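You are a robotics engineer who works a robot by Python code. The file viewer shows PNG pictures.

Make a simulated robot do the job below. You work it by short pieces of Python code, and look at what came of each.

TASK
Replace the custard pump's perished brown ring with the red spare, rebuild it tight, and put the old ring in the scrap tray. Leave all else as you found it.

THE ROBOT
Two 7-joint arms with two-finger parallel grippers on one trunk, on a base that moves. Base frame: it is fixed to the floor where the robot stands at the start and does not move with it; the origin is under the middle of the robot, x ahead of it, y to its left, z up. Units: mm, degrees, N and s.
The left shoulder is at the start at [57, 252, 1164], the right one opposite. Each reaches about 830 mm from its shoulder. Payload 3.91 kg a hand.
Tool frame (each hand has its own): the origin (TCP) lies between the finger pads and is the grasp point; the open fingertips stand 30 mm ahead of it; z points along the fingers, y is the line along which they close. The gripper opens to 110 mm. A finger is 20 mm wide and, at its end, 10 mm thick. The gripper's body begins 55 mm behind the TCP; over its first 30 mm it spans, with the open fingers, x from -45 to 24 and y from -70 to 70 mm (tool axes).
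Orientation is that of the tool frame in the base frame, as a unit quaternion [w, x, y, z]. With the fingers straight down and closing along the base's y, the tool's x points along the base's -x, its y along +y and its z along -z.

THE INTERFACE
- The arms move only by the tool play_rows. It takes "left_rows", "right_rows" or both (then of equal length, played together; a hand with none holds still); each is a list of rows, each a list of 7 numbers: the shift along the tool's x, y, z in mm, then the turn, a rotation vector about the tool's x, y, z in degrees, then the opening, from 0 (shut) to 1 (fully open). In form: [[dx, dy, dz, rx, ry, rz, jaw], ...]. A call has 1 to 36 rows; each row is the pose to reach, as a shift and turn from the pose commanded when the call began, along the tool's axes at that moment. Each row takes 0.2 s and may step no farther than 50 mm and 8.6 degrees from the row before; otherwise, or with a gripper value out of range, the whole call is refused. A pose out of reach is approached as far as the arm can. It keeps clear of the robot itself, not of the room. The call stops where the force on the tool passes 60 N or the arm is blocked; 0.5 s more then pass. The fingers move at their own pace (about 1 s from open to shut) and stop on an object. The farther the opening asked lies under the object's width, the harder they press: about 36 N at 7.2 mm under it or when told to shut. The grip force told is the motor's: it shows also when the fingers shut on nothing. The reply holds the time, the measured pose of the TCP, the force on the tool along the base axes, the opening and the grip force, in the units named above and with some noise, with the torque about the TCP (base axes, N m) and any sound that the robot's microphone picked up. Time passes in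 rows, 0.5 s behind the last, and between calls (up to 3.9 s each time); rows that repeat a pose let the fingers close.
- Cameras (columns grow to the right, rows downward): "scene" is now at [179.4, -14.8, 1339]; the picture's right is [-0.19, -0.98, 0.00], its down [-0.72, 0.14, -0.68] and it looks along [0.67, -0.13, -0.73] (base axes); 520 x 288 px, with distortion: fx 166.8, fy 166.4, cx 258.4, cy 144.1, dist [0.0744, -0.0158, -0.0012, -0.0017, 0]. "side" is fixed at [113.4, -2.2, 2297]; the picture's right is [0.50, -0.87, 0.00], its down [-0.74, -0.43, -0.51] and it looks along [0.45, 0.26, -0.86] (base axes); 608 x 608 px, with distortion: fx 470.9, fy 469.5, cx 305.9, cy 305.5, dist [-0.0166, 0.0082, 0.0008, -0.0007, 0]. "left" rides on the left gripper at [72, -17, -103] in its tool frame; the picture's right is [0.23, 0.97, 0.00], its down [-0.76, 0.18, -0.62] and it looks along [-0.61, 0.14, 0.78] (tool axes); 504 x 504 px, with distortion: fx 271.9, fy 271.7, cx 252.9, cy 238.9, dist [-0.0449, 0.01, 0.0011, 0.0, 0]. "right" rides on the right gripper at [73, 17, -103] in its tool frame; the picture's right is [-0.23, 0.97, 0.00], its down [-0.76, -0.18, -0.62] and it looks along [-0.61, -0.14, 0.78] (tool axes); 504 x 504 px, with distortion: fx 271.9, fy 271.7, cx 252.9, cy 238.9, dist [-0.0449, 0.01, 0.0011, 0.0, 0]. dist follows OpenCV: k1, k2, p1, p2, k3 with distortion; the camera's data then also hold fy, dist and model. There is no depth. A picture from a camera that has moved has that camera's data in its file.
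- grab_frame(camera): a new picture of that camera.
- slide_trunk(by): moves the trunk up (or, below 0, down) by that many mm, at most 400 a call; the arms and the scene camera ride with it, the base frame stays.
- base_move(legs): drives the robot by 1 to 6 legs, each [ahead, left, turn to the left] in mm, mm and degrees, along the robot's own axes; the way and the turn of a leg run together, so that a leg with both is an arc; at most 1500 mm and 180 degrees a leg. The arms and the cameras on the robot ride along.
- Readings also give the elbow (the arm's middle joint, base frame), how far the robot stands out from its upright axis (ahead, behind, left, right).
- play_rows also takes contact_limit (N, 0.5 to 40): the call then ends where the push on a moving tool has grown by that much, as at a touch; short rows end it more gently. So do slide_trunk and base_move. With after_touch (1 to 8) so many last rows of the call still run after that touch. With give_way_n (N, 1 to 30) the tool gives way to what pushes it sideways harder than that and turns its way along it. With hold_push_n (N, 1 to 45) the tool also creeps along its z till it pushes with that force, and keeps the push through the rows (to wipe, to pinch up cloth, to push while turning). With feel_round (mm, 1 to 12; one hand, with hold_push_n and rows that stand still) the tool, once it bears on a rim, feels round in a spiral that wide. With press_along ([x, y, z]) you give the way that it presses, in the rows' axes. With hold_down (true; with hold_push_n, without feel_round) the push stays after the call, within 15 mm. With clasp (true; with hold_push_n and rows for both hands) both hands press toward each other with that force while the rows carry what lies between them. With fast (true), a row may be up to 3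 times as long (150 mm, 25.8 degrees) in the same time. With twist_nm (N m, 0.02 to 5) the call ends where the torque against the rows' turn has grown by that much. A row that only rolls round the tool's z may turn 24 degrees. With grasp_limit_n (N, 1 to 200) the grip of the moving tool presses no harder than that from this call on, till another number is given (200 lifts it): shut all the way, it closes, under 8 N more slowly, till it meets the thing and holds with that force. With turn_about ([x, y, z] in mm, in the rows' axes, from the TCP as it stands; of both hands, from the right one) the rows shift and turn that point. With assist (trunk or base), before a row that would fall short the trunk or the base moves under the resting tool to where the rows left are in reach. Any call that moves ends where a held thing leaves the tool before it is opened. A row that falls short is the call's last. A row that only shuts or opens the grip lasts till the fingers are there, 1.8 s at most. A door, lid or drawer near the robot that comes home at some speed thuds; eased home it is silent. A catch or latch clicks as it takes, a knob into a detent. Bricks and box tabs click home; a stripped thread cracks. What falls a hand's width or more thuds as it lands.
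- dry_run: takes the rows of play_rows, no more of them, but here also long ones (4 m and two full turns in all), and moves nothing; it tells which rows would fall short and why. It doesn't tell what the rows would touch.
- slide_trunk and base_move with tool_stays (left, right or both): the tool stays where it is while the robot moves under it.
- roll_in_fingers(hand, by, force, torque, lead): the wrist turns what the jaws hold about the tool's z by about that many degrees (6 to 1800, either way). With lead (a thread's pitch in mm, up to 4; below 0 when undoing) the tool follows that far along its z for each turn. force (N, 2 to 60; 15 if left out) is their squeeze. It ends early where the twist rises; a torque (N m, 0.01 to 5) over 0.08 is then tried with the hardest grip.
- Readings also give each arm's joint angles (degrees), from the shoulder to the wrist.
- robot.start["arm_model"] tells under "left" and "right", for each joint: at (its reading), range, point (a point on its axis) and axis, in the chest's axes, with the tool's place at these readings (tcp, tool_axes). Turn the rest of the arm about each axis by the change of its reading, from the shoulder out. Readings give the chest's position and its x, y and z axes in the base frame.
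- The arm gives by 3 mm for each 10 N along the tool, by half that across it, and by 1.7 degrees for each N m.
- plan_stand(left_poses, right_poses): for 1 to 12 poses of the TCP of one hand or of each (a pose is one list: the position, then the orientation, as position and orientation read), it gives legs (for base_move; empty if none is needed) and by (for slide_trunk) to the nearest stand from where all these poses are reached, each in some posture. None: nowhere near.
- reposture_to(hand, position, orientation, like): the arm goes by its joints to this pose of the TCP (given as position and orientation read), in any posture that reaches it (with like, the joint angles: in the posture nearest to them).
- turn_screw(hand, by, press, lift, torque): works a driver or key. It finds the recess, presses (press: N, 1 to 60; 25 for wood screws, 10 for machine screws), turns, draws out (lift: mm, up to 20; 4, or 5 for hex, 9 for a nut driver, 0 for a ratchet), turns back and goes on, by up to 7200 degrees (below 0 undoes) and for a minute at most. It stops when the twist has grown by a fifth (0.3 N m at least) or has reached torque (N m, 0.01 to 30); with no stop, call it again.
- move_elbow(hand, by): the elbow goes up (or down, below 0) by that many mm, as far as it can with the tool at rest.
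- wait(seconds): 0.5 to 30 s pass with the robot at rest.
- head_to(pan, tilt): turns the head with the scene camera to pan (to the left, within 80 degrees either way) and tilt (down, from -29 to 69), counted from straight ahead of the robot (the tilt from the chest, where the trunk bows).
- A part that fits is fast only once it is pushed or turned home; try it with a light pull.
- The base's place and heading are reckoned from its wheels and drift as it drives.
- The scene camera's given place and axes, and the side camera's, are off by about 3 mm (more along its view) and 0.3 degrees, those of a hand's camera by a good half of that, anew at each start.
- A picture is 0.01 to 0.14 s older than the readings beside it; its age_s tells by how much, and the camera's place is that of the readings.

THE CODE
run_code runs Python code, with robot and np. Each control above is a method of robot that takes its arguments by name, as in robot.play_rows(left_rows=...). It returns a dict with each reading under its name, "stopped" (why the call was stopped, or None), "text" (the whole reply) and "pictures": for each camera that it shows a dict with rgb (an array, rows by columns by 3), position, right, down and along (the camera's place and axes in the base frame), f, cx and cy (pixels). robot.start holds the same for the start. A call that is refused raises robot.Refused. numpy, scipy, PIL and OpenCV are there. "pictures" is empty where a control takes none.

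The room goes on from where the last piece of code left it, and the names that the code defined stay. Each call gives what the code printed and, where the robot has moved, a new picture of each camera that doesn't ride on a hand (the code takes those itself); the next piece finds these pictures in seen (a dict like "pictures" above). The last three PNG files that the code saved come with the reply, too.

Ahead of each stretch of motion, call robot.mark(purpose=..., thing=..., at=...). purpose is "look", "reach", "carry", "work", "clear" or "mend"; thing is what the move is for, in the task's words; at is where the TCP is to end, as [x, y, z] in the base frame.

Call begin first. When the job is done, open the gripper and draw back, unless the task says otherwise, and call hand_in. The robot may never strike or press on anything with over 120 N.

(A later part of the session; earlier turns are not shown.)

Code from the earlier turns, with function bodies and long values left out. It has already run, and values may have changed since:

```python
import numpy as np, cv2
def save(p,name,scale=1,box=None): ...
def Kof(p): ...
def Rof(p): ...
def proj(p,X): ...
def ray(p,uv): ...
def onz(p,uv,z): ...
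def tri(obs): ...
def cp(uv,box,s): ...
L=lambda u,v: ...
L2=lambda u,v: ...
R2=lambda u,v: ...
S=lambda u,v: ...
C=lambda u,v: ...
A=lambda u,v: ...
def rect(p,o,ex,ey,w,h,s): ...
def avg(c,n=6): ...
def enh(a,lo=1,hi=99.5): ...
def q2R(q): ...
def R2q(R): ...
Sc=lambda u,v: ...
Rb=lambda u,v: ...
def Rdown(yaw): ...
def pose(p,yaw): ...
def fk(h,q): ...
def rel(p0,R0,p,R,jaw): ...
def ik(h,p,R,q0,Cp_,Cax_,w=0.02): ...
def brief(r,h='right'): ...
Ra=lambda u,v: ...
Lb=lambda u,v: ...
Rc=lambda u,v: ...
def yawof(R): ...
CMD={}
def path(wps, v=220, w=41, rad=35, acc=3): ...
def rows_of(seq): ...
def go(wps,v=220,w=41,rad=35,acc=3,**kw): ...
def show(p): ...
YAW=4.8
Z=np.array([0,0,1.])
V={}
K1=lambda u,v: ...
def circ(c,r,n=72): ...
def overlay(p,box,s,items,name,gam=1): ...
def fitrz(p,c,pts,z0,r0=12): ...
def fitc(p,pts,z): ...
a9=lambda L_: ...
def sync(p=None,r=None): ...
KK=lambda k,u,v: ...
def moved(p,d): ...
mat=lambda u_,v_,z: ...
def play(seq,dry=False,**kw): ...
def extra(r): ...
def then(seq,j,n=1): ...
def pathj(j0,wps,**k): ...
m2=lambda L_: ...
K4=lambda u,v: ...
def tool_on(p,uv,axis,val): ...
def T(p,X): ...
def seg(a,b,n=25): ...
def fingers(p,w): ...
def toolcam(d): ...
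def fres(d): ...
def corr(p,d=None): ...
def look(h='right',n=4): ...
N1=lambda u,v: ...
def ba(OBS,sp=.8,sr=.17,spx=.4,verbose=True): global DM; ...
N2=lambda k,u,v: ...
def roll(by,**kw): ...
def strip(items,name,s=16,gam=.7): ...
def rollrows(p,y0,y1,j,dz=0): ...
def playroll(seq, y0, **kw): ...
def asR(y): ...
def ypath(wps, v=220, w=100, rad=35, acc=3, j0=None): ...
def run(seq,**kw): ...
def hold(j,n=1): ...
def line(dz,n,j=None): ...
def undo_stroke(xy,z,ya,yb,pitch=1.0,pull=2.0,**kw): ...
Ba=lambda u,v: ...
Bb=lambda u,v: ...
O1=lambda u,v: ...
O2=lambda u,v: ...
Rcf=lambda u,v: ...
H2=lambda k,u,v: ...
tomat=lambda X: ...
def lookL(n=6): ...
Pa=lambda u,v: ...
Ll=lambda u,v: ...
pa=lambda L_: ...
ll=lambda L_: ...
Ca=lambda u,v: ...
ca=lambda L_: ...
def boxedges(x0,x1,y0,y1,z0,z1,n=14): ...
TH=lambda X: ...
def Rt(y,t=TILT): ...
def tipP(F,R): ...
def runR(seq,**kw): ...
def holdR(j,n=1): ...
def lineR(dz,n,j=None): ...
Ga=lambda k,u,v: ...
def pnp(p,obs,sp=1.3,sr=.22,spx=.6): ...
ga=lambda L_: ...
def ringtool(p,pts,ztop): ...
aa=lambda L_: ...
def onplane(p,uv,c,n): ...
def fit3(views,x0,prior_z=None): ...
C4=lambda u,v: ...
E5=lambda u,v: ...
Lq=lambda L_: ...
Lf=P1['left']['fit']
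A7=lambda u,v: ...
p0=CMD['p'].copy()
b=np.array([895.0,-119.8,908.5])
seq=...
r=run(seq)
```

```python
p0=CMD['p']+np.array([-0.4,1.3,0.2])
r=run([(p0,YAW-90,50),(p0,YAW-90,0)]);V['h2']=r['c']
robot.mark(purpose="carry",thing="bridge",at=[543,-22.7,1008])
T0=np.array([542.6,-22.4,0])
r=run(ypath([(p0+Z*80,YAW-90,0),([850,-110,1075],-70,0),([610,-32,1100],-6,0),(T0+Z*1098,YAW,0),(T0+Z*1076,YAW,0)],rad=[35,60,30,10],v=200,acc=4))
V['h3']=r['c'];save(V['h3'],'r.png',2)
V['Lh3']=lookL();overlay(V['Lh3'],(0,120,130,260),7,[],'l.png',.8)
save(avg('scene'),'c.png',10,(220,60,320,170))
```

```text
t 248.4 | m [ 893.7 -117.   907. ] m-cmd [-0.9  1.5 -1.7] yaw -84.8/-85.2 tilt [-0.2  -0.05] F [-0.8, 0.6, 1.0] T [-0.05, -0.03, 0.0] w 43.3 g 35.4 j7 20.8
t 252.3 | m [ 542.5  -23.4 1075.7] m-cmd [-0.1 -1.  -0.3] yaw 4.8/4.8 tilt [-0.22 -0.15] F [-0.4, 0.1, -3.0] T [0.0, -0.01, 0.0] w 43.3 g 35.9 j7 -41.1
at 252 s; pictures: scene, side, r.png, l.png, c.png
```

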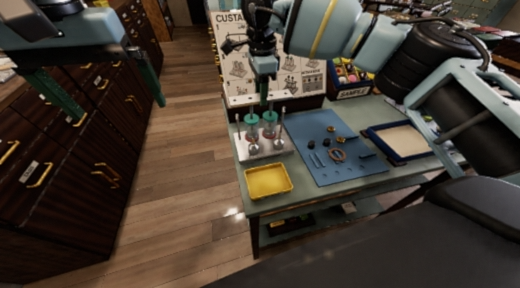

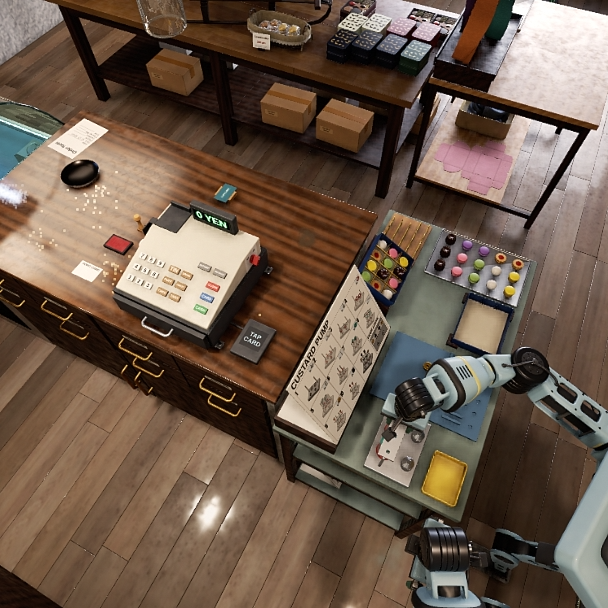

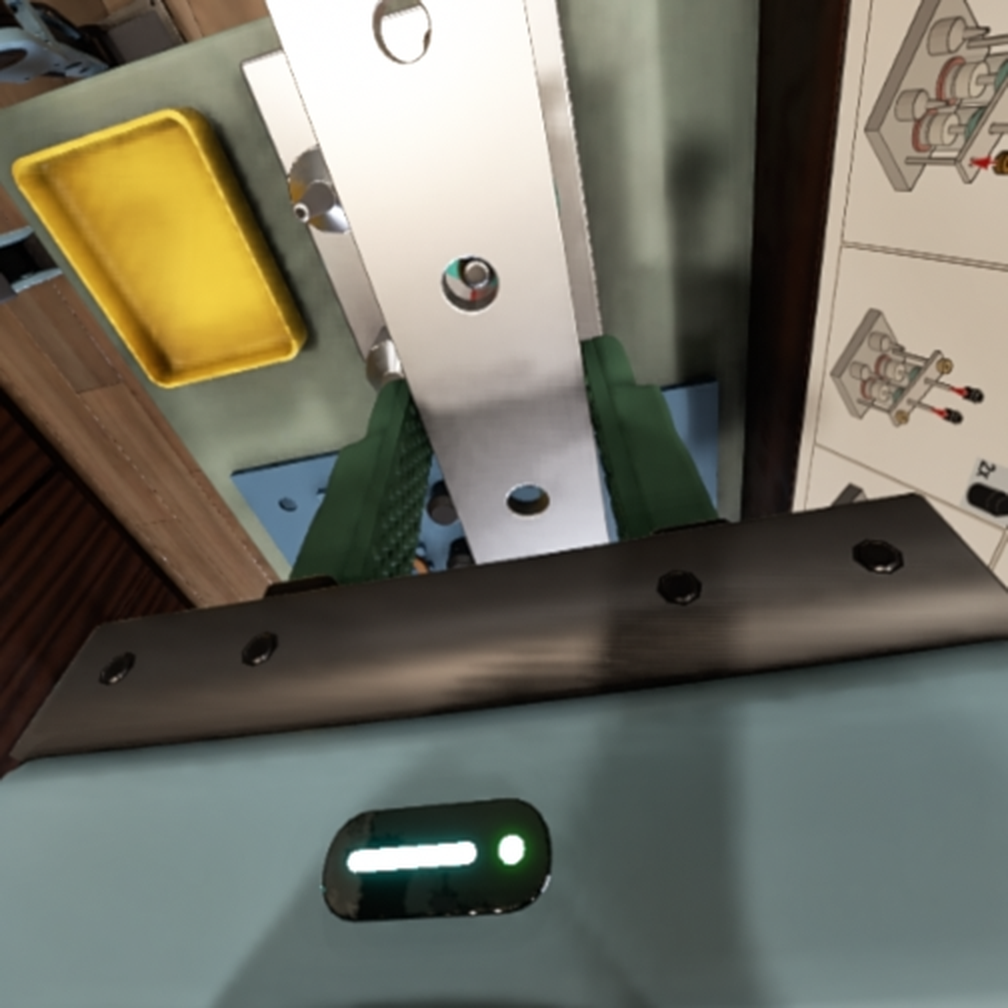

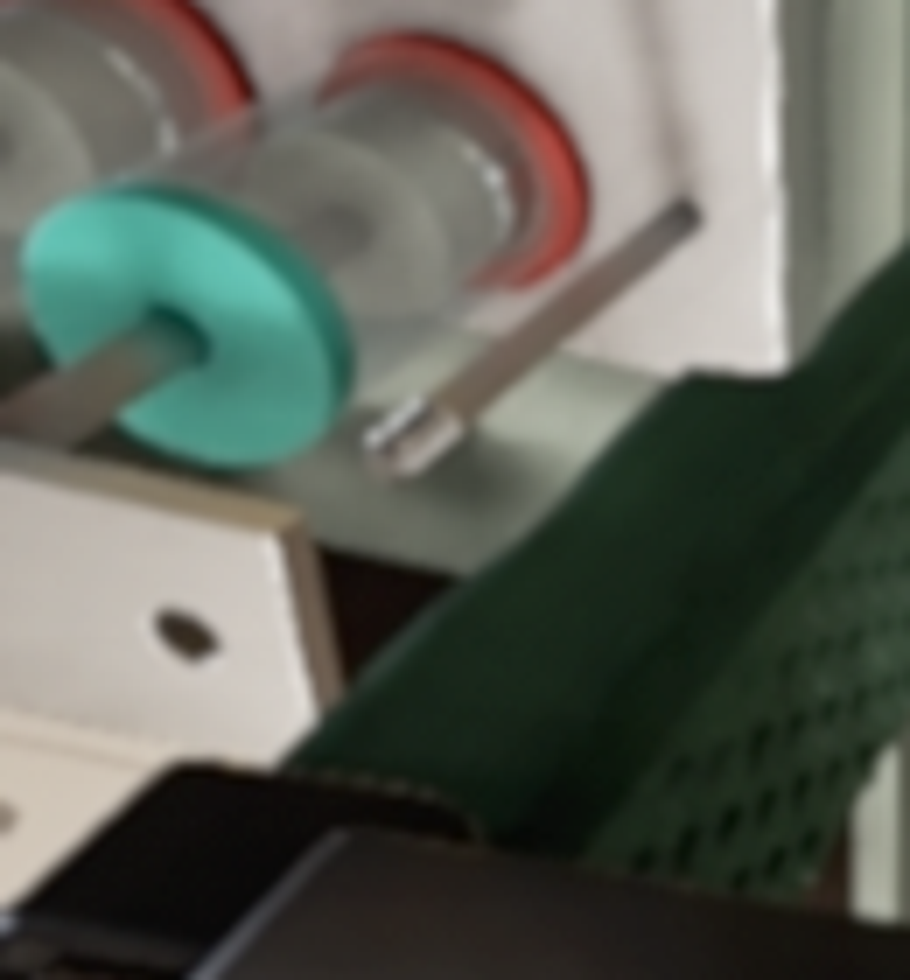

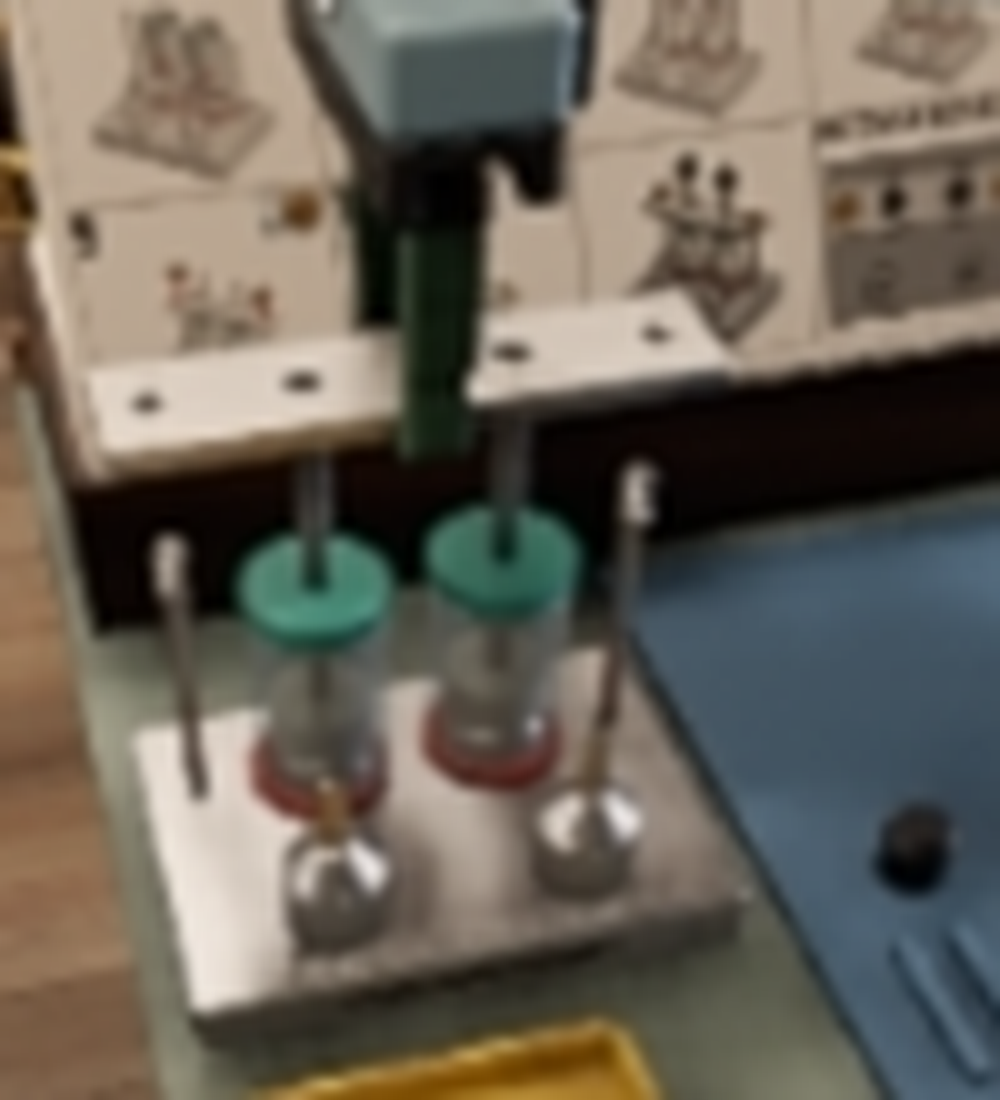

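```python
overlay(V['h3'],(110,15,310,275),5,[],'a.png',.9)
Hh=lambda u,v:cp((u,v),(0,0),2)
fh=pnp(V['h3'],{'nozN':Hh(301,212),'bNR':Hh(242,62),'rodtopN':Hh(476,272)})
zt=fh['tp'][2]-20.3
for n,uv in [('studhole',(401,29)),('holeN',(470,283.5)),('holeF',(528,499))]:
    print(n,(fh['tp']+fh['tR']@tool_on(fh,Hh(*uv),2,20.6)).round(2))
print('rod tip',onz(fh,Hh(476,272),1044.3).round(2),'yaw',yawof(fh['tR']))
print('stud hole by left cam',onz(Lf,cp((186,634),(0,120),7),zt).round(2))
```

```text
pnp shift [-0.66  0.2  -0.07 -0.2  -0.03  0.11] res [ 0.2 -0.5 -0.8  0.7  0.3 -0.2] TCP [ 541.9  -23.1 1075.8] minus cmd [-0.7 -0.7 -0.2] tip [ 541.8  -23.3 1045.8]
studhole [ 461.58  -29.99 1055.48]
holeN [ 508.28  -26.06 1055.3 ]
holeF [ 573.86  -20.59 1055.06]
rod tip [ 509.28  -25.43 1044.3 ] yaw 4.940727229253546
stud hole by left cam [ 462.76  -27.92 1055.48]
at 252 s; pictures: a.png
```

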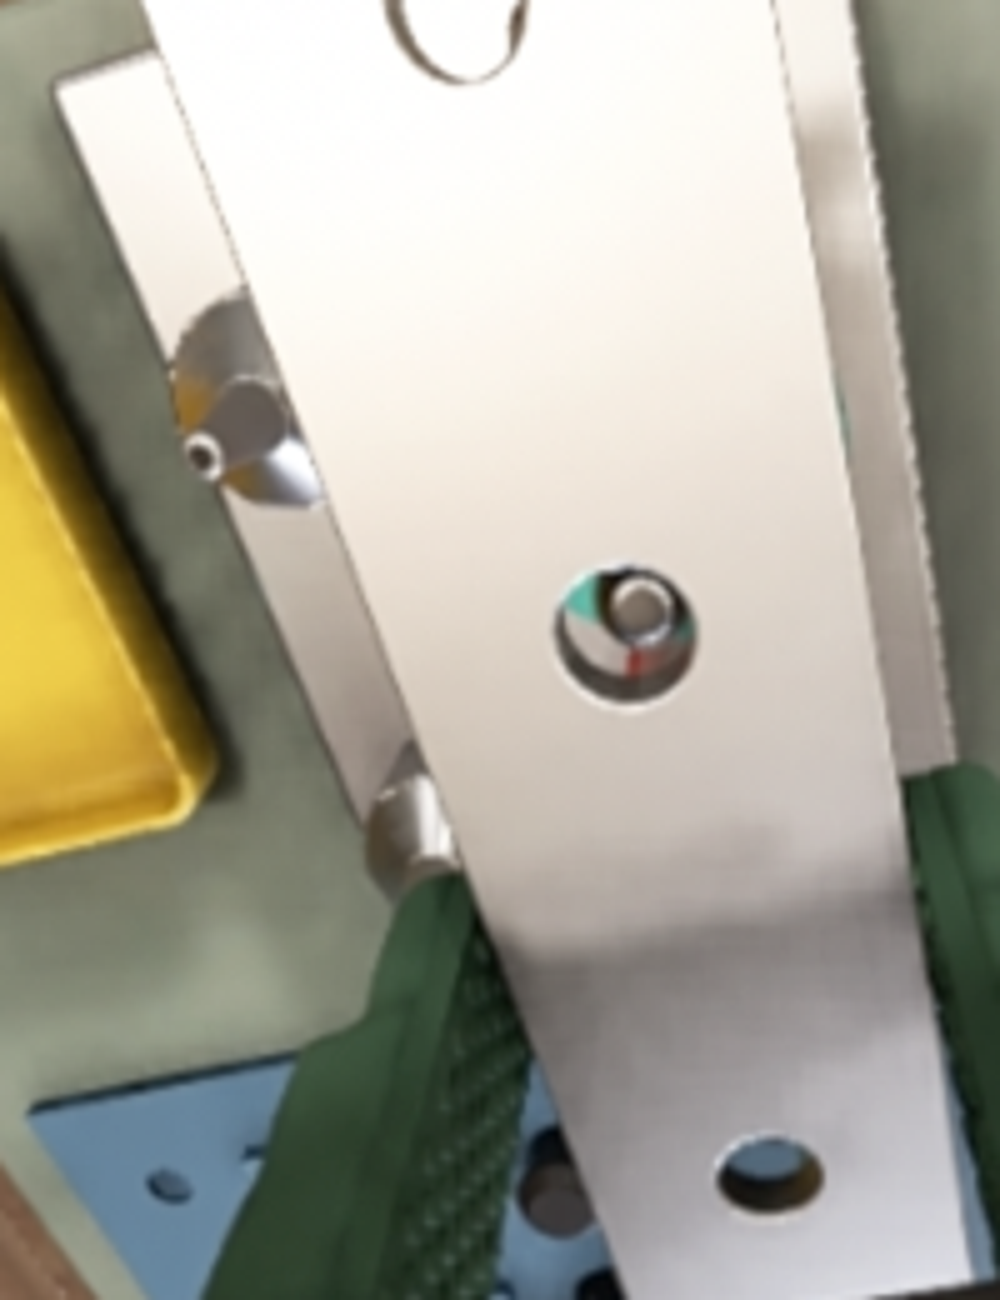

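```python
p0=CMD['p']+np.array([1.0,0.7,0])
seq=[(p0+Z*dz,YAW+0.2,0) for dz in (-1.5,-4,-7,-11,-16,-24,-32,-38,-43)]
r=run(seq,contact_limit=3.5);V['h4']=r['c'];save(V['h4'],'r.png',2)
strip([(V['b2'],(170,0,235,50)),(V['h4'],(170,0,235,50))],'a.png',10,1.3)
V['Lh4']=lookL();overlay(V['Lh4'],(0,120,130,260),7,[],'l.png',.8)
```

```text
t 254.7 | m [ 542.9  -22.4 1032.9] m-cmd [-0.7 -0.7 -0.1] yaw 5.4/5.0 tilt [-0.12 -0.27] F [-0.3, 0.1, -1.1] T [-0.01, 0.03, 0.01] w 43.3 g 35.9 j7 -40.9
at 255 s; pictures: scene, side, r.png, a.png, l.png
```

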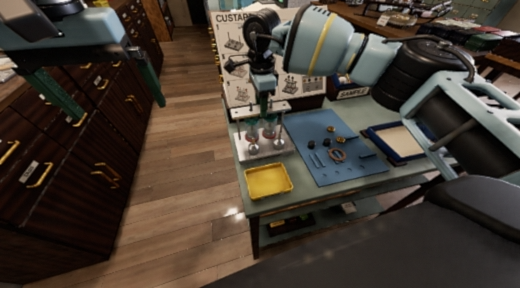

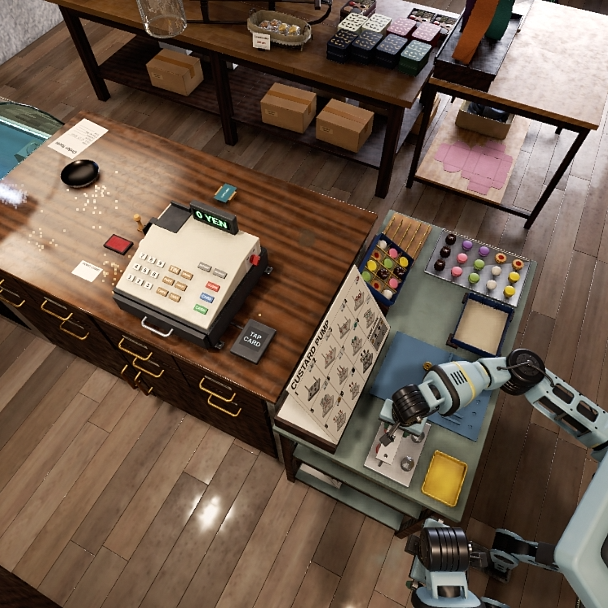

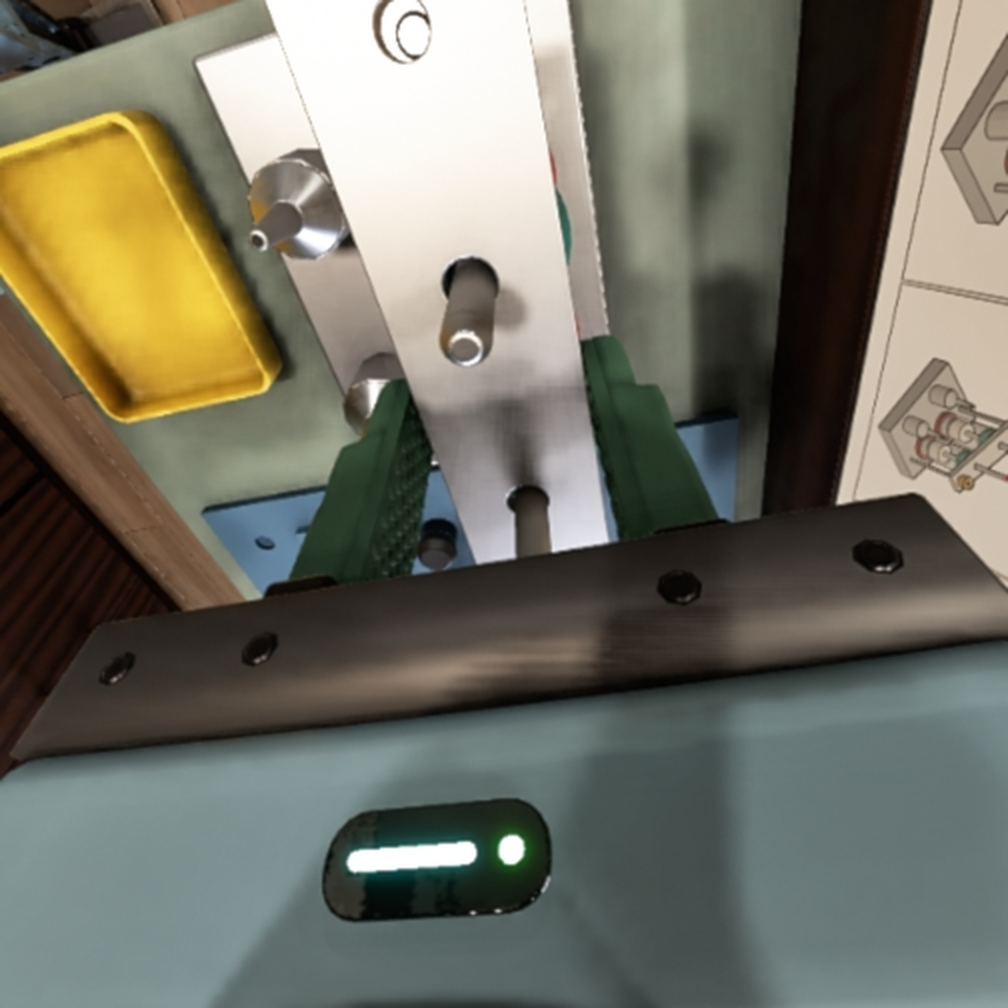

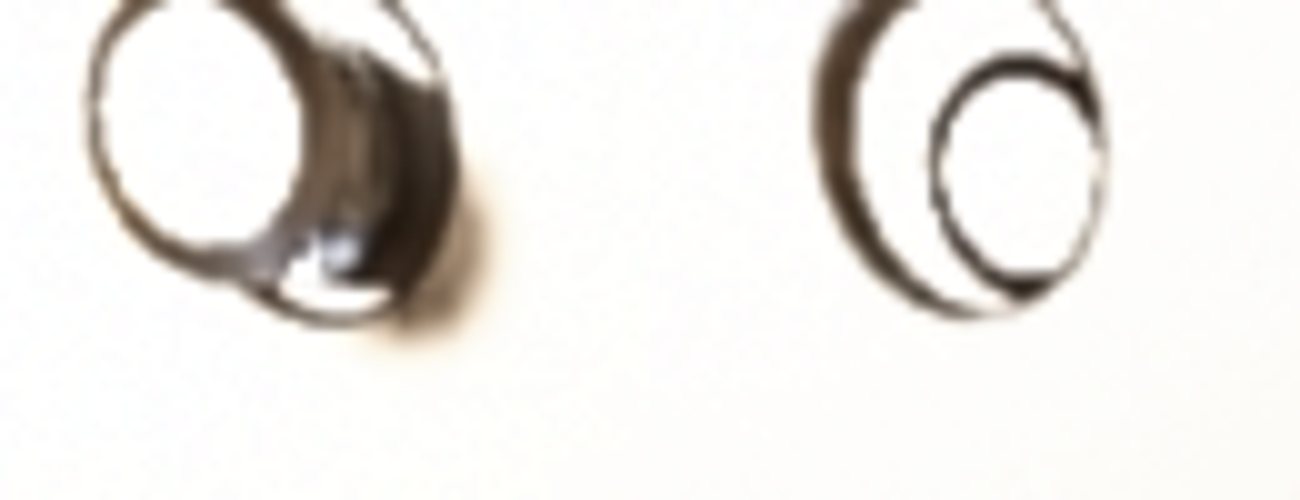

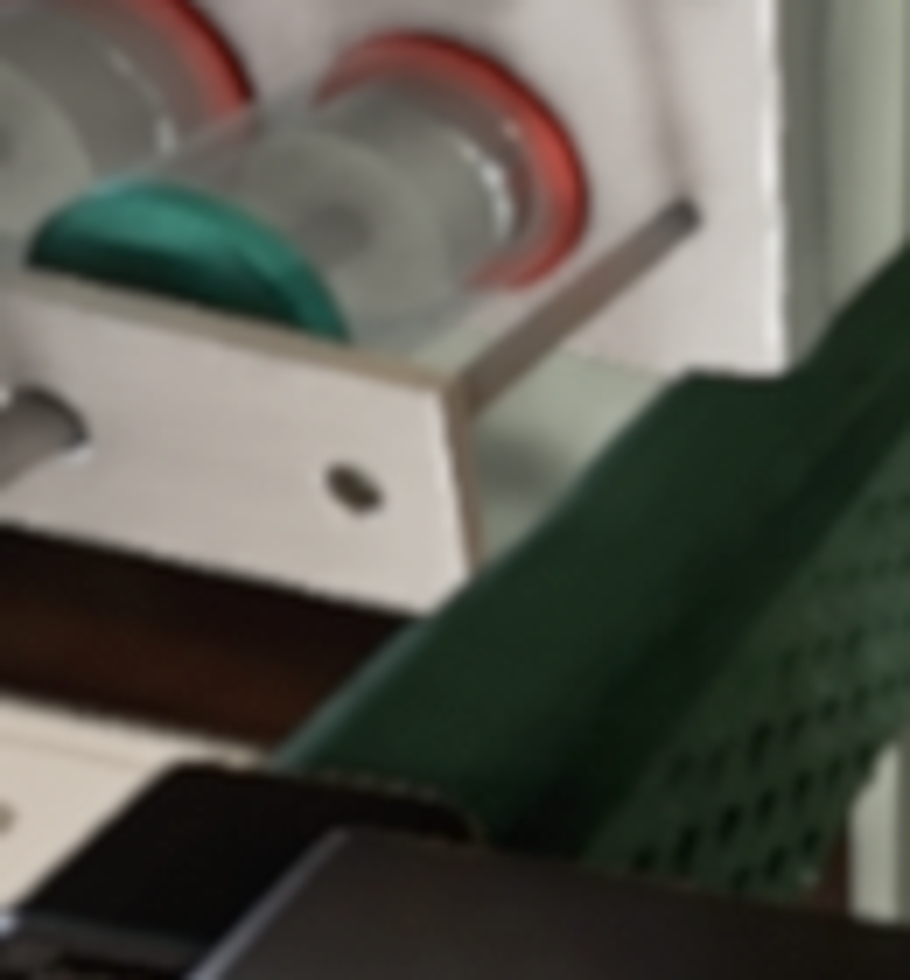

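```python
p=V['h4']
s_=tool_on(p,cp((1022-650,173),(170,0),10),2,28.8);h_=tool_on(p,cp((960-650,135),(170,0),10),2,20.6)
print(s_.round(2),h_.round(2))
d=p['tR']@np.array([*(s_-h_)[:2],0]);print(d.round(2))
d=np.clip(d,-1,1)*0.8;d[2]=0
p0=CMD['p']+d+np.array([0,0.1,0])
seq=[(p0+Z*dz,YAW+0.1,0) for dz in (-1.5,-4,-7,-11,-16,-21,-24,-26,-28,-30)]
r=run(seq,contact_limit=5);V['h5']=r['c']
strip([(V['b2'],(100,0,330,290)),(V['h5'],(100,0,330,290))],'a.png',3,1)
V['Lh5']=lookL();strip([(V['k1L'],(0,110,100,210)),(V['Lh5'],(0,110,100,210))],'l.png',7,.8)
```

```text
[79.74  1.18 28.8 ] [80.82  0.41 20.6 ]
[ 1.    0.87 -0.01]
t 256.7 | m [ 544.8  -21.3 1015.4] m-cmd [ 0.4 -0.4  0. ] yaw 5.4/4.9 tilt [-0.08 -0.27] F [0.8, 0.1, -0.9] T [0.02, -0.04, 0.0] w 43.3 g 35.8 j7 -41.3
   > stopped in row 7 (right hand): the force on the tool changed by as much as was asked; the commanded pose now lies on the row's line, as far along as the tool got
at 257 s; pictures: scene, side, a.png, l.png
```

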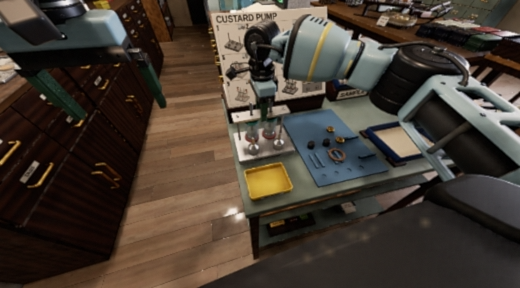

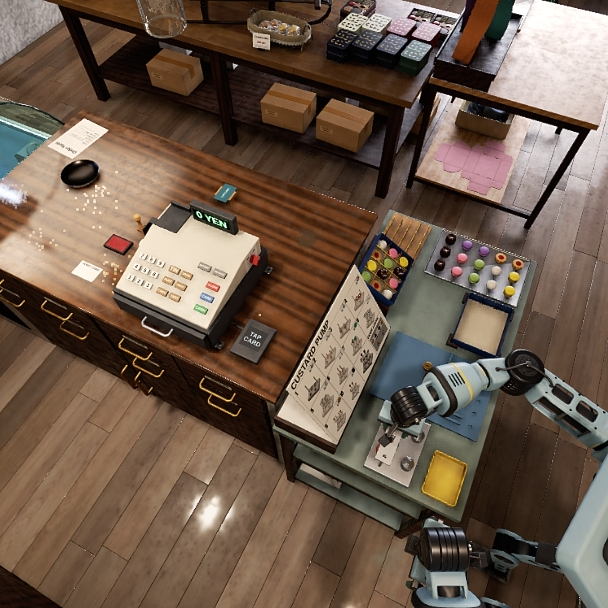

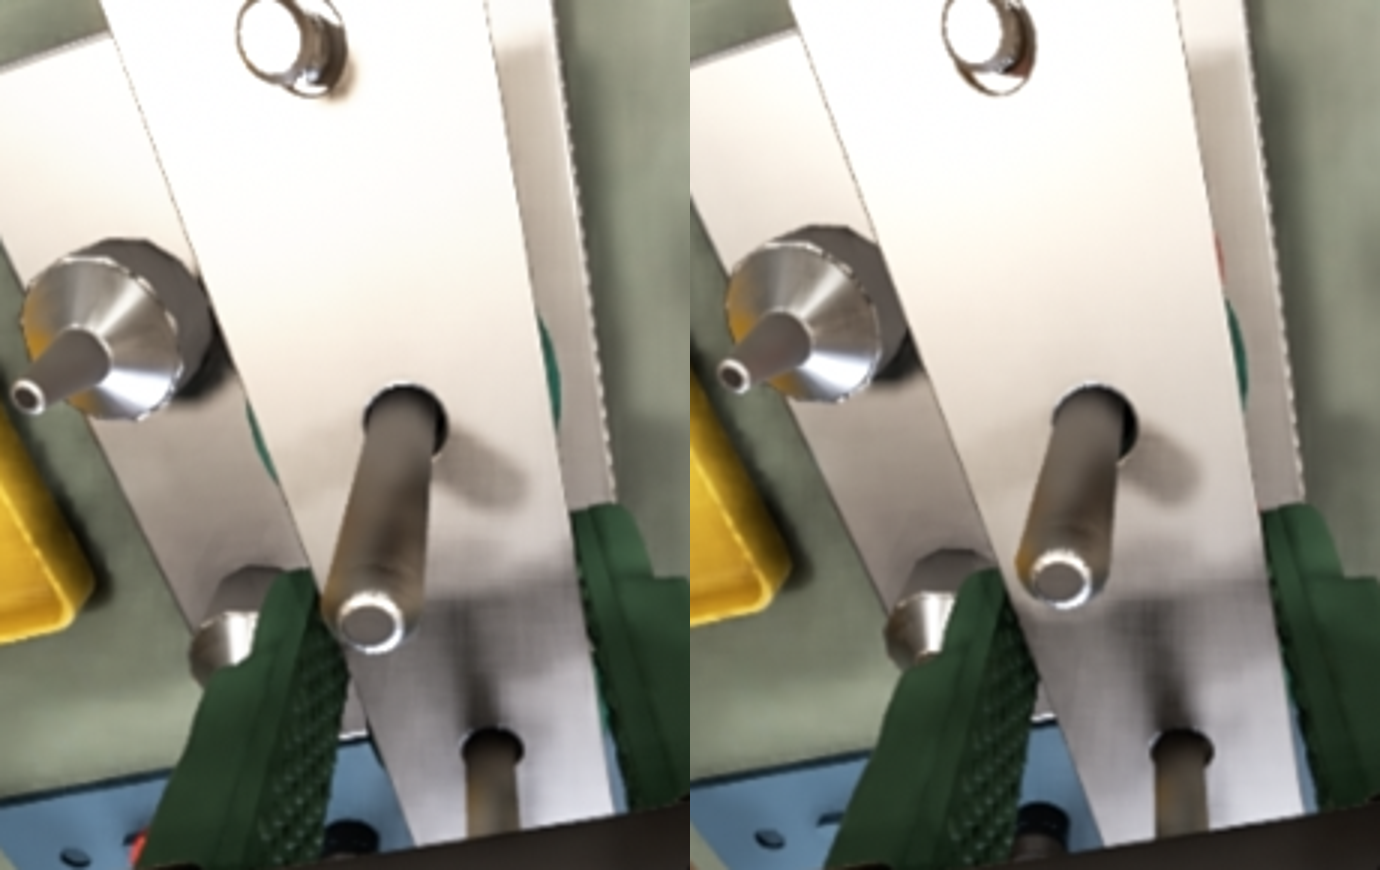

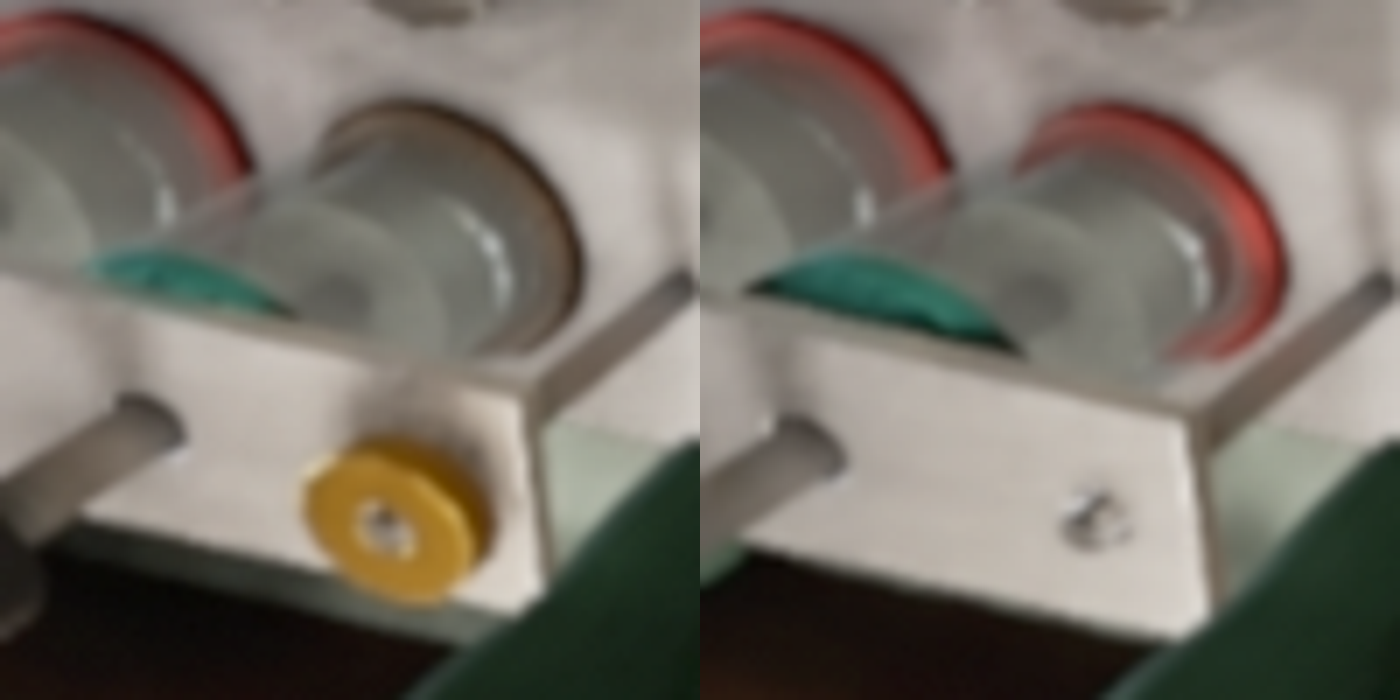

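```python
for k,uv,z in [('b2',(270,38),3.3),('h5',(972-690,31),11.3)]:
    p=corr(V[k]);print(k,'stud',tool_on(p,cp(uv,(100,0),3),2,z).round(2))
for k,uv,z in [('b2',(371,624),-36.8),('h5',(1061-690,581),-28.8)]:
    p=corr(V[k]);print(k,'rod',tool_on(p,cp(uv,(100,0),3),2,z).round(2))
fh=pnp(V['h5'],{'nozN':cp((733-690,376),(100,0),3),'studN':cp((972-690,31),(100,0),3),'rodtopN':cp((1061-690,581),(100,0),3)})
fb=pnp(corr(V['b2']),{'nozN':cp((28,397),(100,0),3),'studN':cp((270,38),(100,0),3),'rodtopN':cp((371,624),(100,0),3)})
print(yawof(fh['tR']),yawof(fb['tR']))
strip([(V['b2'],(170,0,235,50)),(V['h5'],(170,0,235,50))],'a.png',10,1.3)
save(avg('scene',8),'c.png',12,(220,85,310,165))
```

```text
b2 stud [80.56 -0.35  3.3 ]
h5 stud [81.45 -0.22 11.3 ]
b2 rod [ 34.43   0.11 -36.8 ]
h5 rod [ 34.71  -0.52 -28.8 ]
pnp shift [-0.73 -0.92 -0.56 -0.   -0.05  0.04] res [-0.   0.1 -0.   0.  -0.1 -0.3] TCP [ 544.   -21.7 1015.1] minus cmd [-0.4 -0.8 -0.3] tip [543.9 -21.8 985.1]
pnp shift [-0.46 -0.38  0.17  0.08 -0.02 -0.01] res [ 0.2  0.1  0.2 -0.2 -0.4  0.1] TCP [ 543.2  -22.2 1007.4] minus cmd [-1.2 -1.3 -8. ] tip [543.  -22.1 977.4]
5.472226192489619 5.096625541653801
at 257 s; pictures: a.png, c.png
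```

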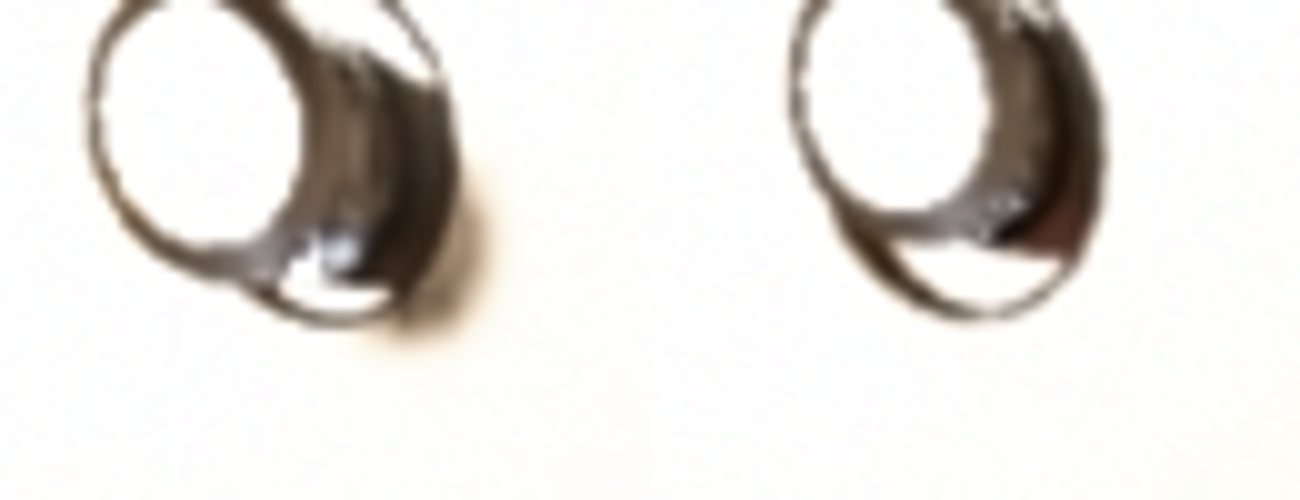

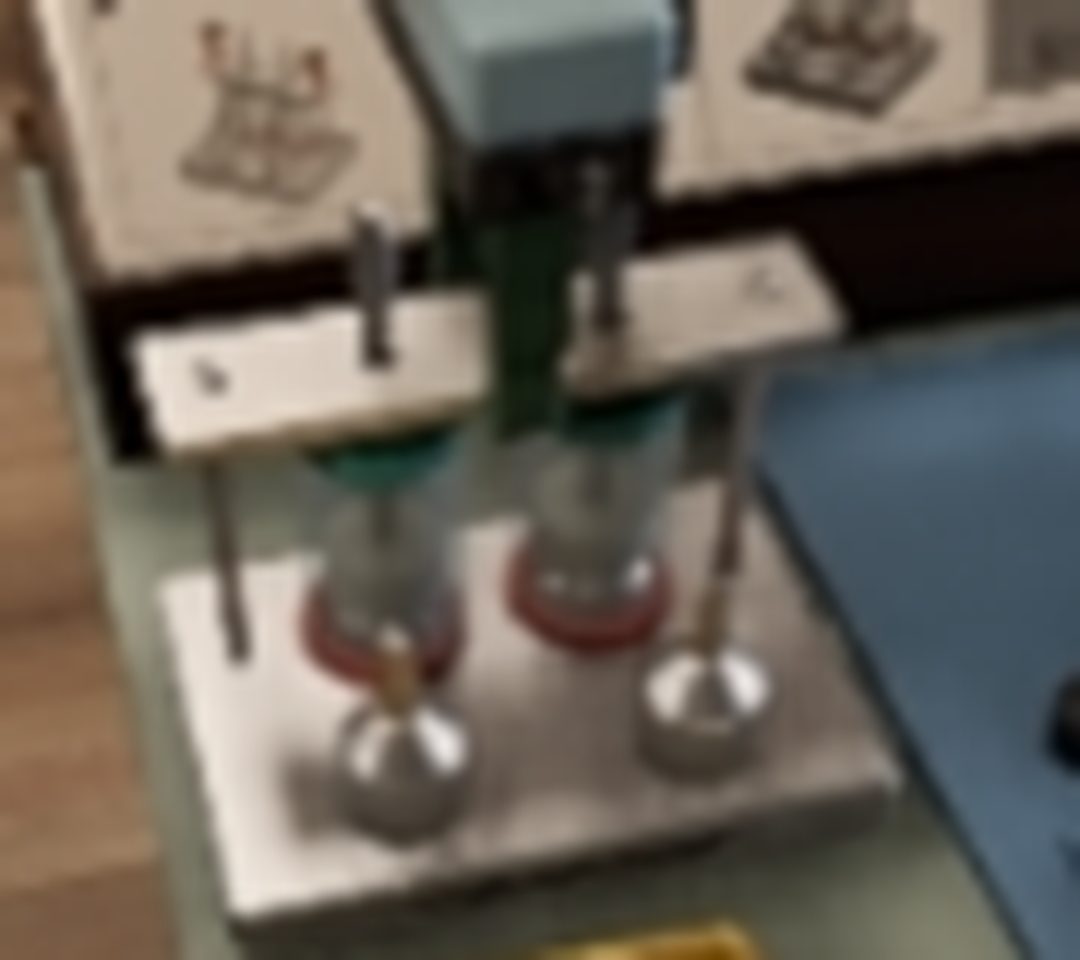

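```python
p0=CMD['p']+np.array([-0.7,-0.5,0])
seq=[(p0+Z*dz,YAW-0.25,0) for dz in (0,-2,-4,-6,-8,-10,-12)]
r=run(seq,contact_limit=6);V['h6']=r['c']
strip([(V['b2'],(100,0,330,290)),(V['h6'],(100,0,330,290))],'a.png',3,1)
V['Lh6']=lookL();strip([(V['k1L'],(0,110,100,210)),(V['Lh6'],(0,110,100,210))],'l.png',7,.8)
```

```text
t 258.9 | m [ 543.1  -22.5 1007.2] m-cmd [-0.6 -1.1 -0. ] yaw 4.8/4.6 tilt [-0.15 -0.25] F [-0.4, 0.1, 0.3] T [0.01, -0.03, 0.01] w 43.3 g 36.1 j7 -40.6
   > stopped in row 7 (right hand): the force on the tool changed by as much as was asked; the commanded pose now lies on the row's line, as far along as the tool got
at 259 s; pictures: scene, side, a.png, l.png
```

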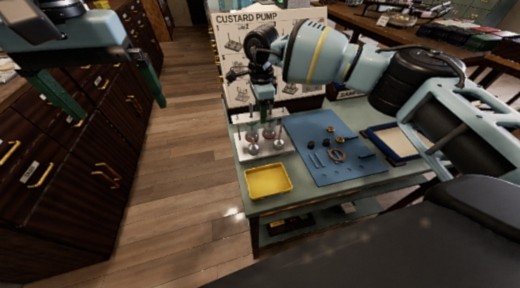

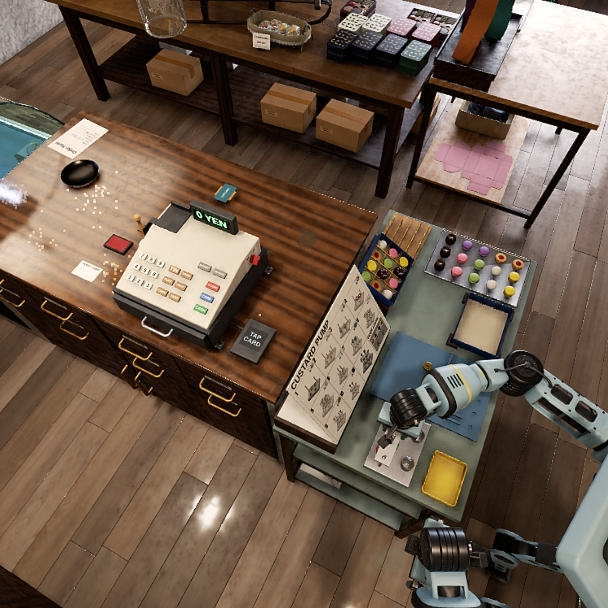

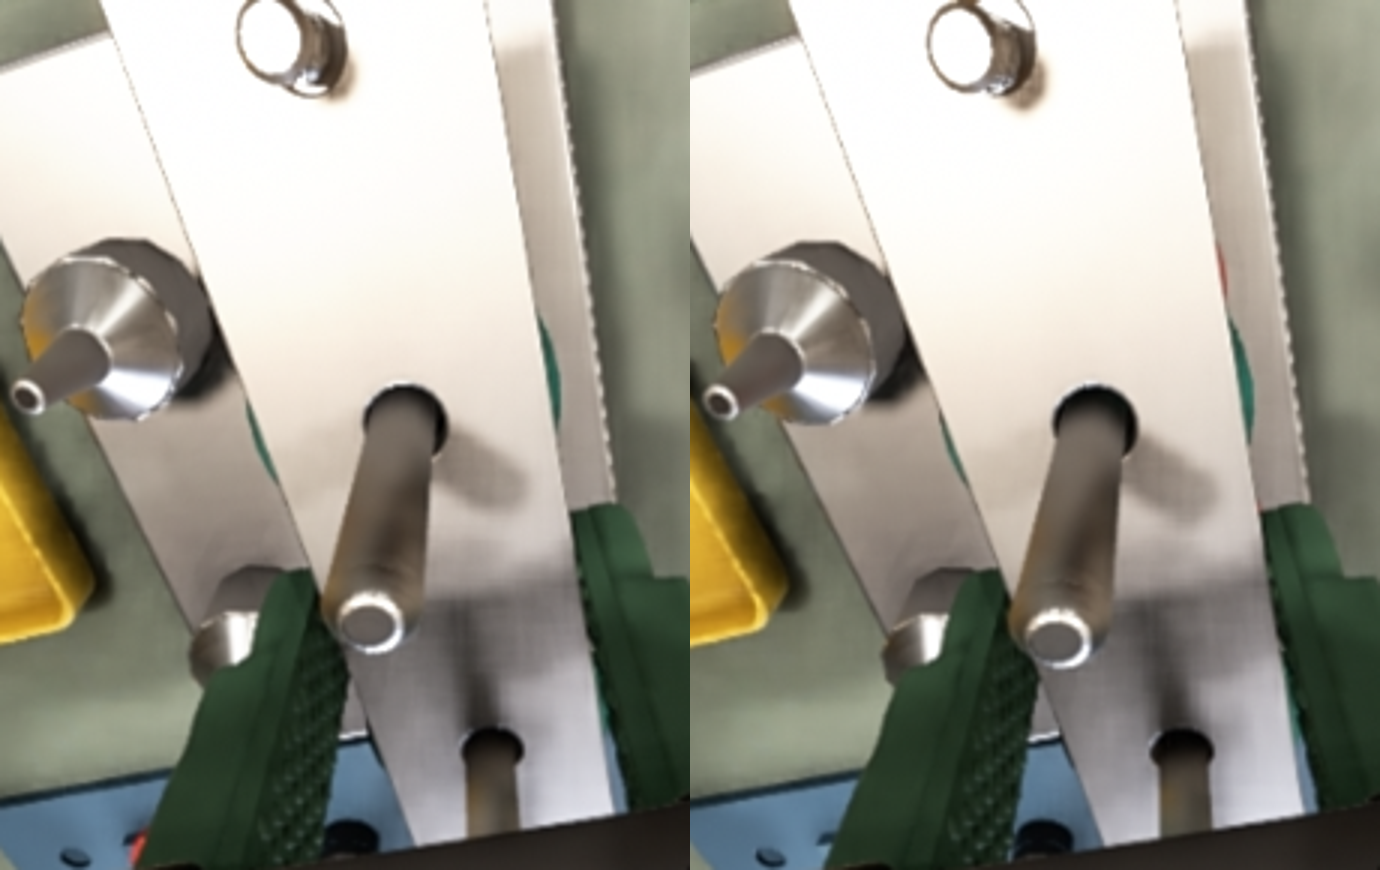

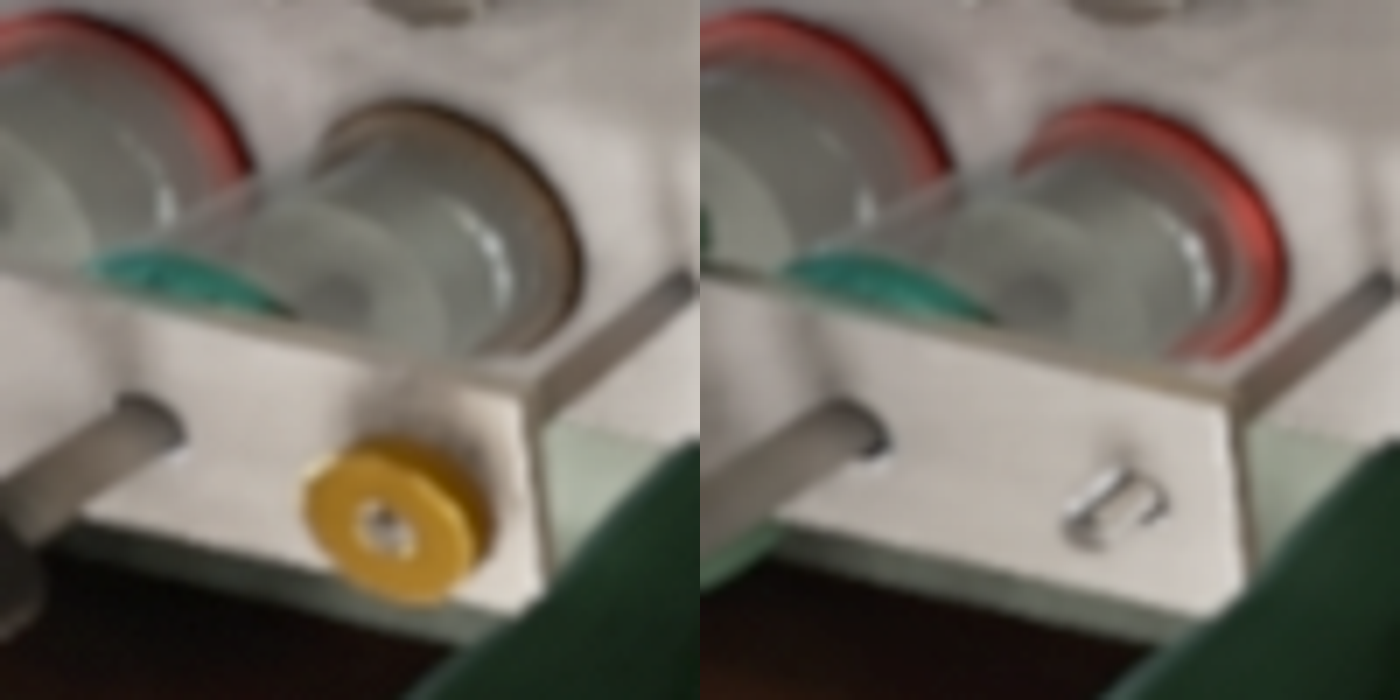

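```python
p0=CMD['p'].copy();b=np.array([828.3,-25.0,901.8])
robot.mark(purpose="reach",thing="left brass nut",at=list(b))
seq=hold(56)+ypath([([p0[0],p0[1],1096],YAW,56),([720,-24,1096],YAW,46),(b+Z*90,YAW,40),(b,YAW,38)],j0=56,rad=[14,70,35],acc=3)
r=run(seq);V['t1']=r['c']
strip([(V['m3'],(190,150,320,260)),(V['t1'],(190,150,320,260))],'a.png',6,.9)
```

```text
t 262.6 | m [827.1 -24.1 899.2] m-cmd [-1.2  0.9 -2.6] yaw 4.8/4.8 tilt [-0.47 -0.02] F [0.5, 0.3, -0.3] T [0.0, -0.02, -0.01] w 38.4 g 0.1 j7 -69.7
at 263 s; pictures: scene, side, a.png
```

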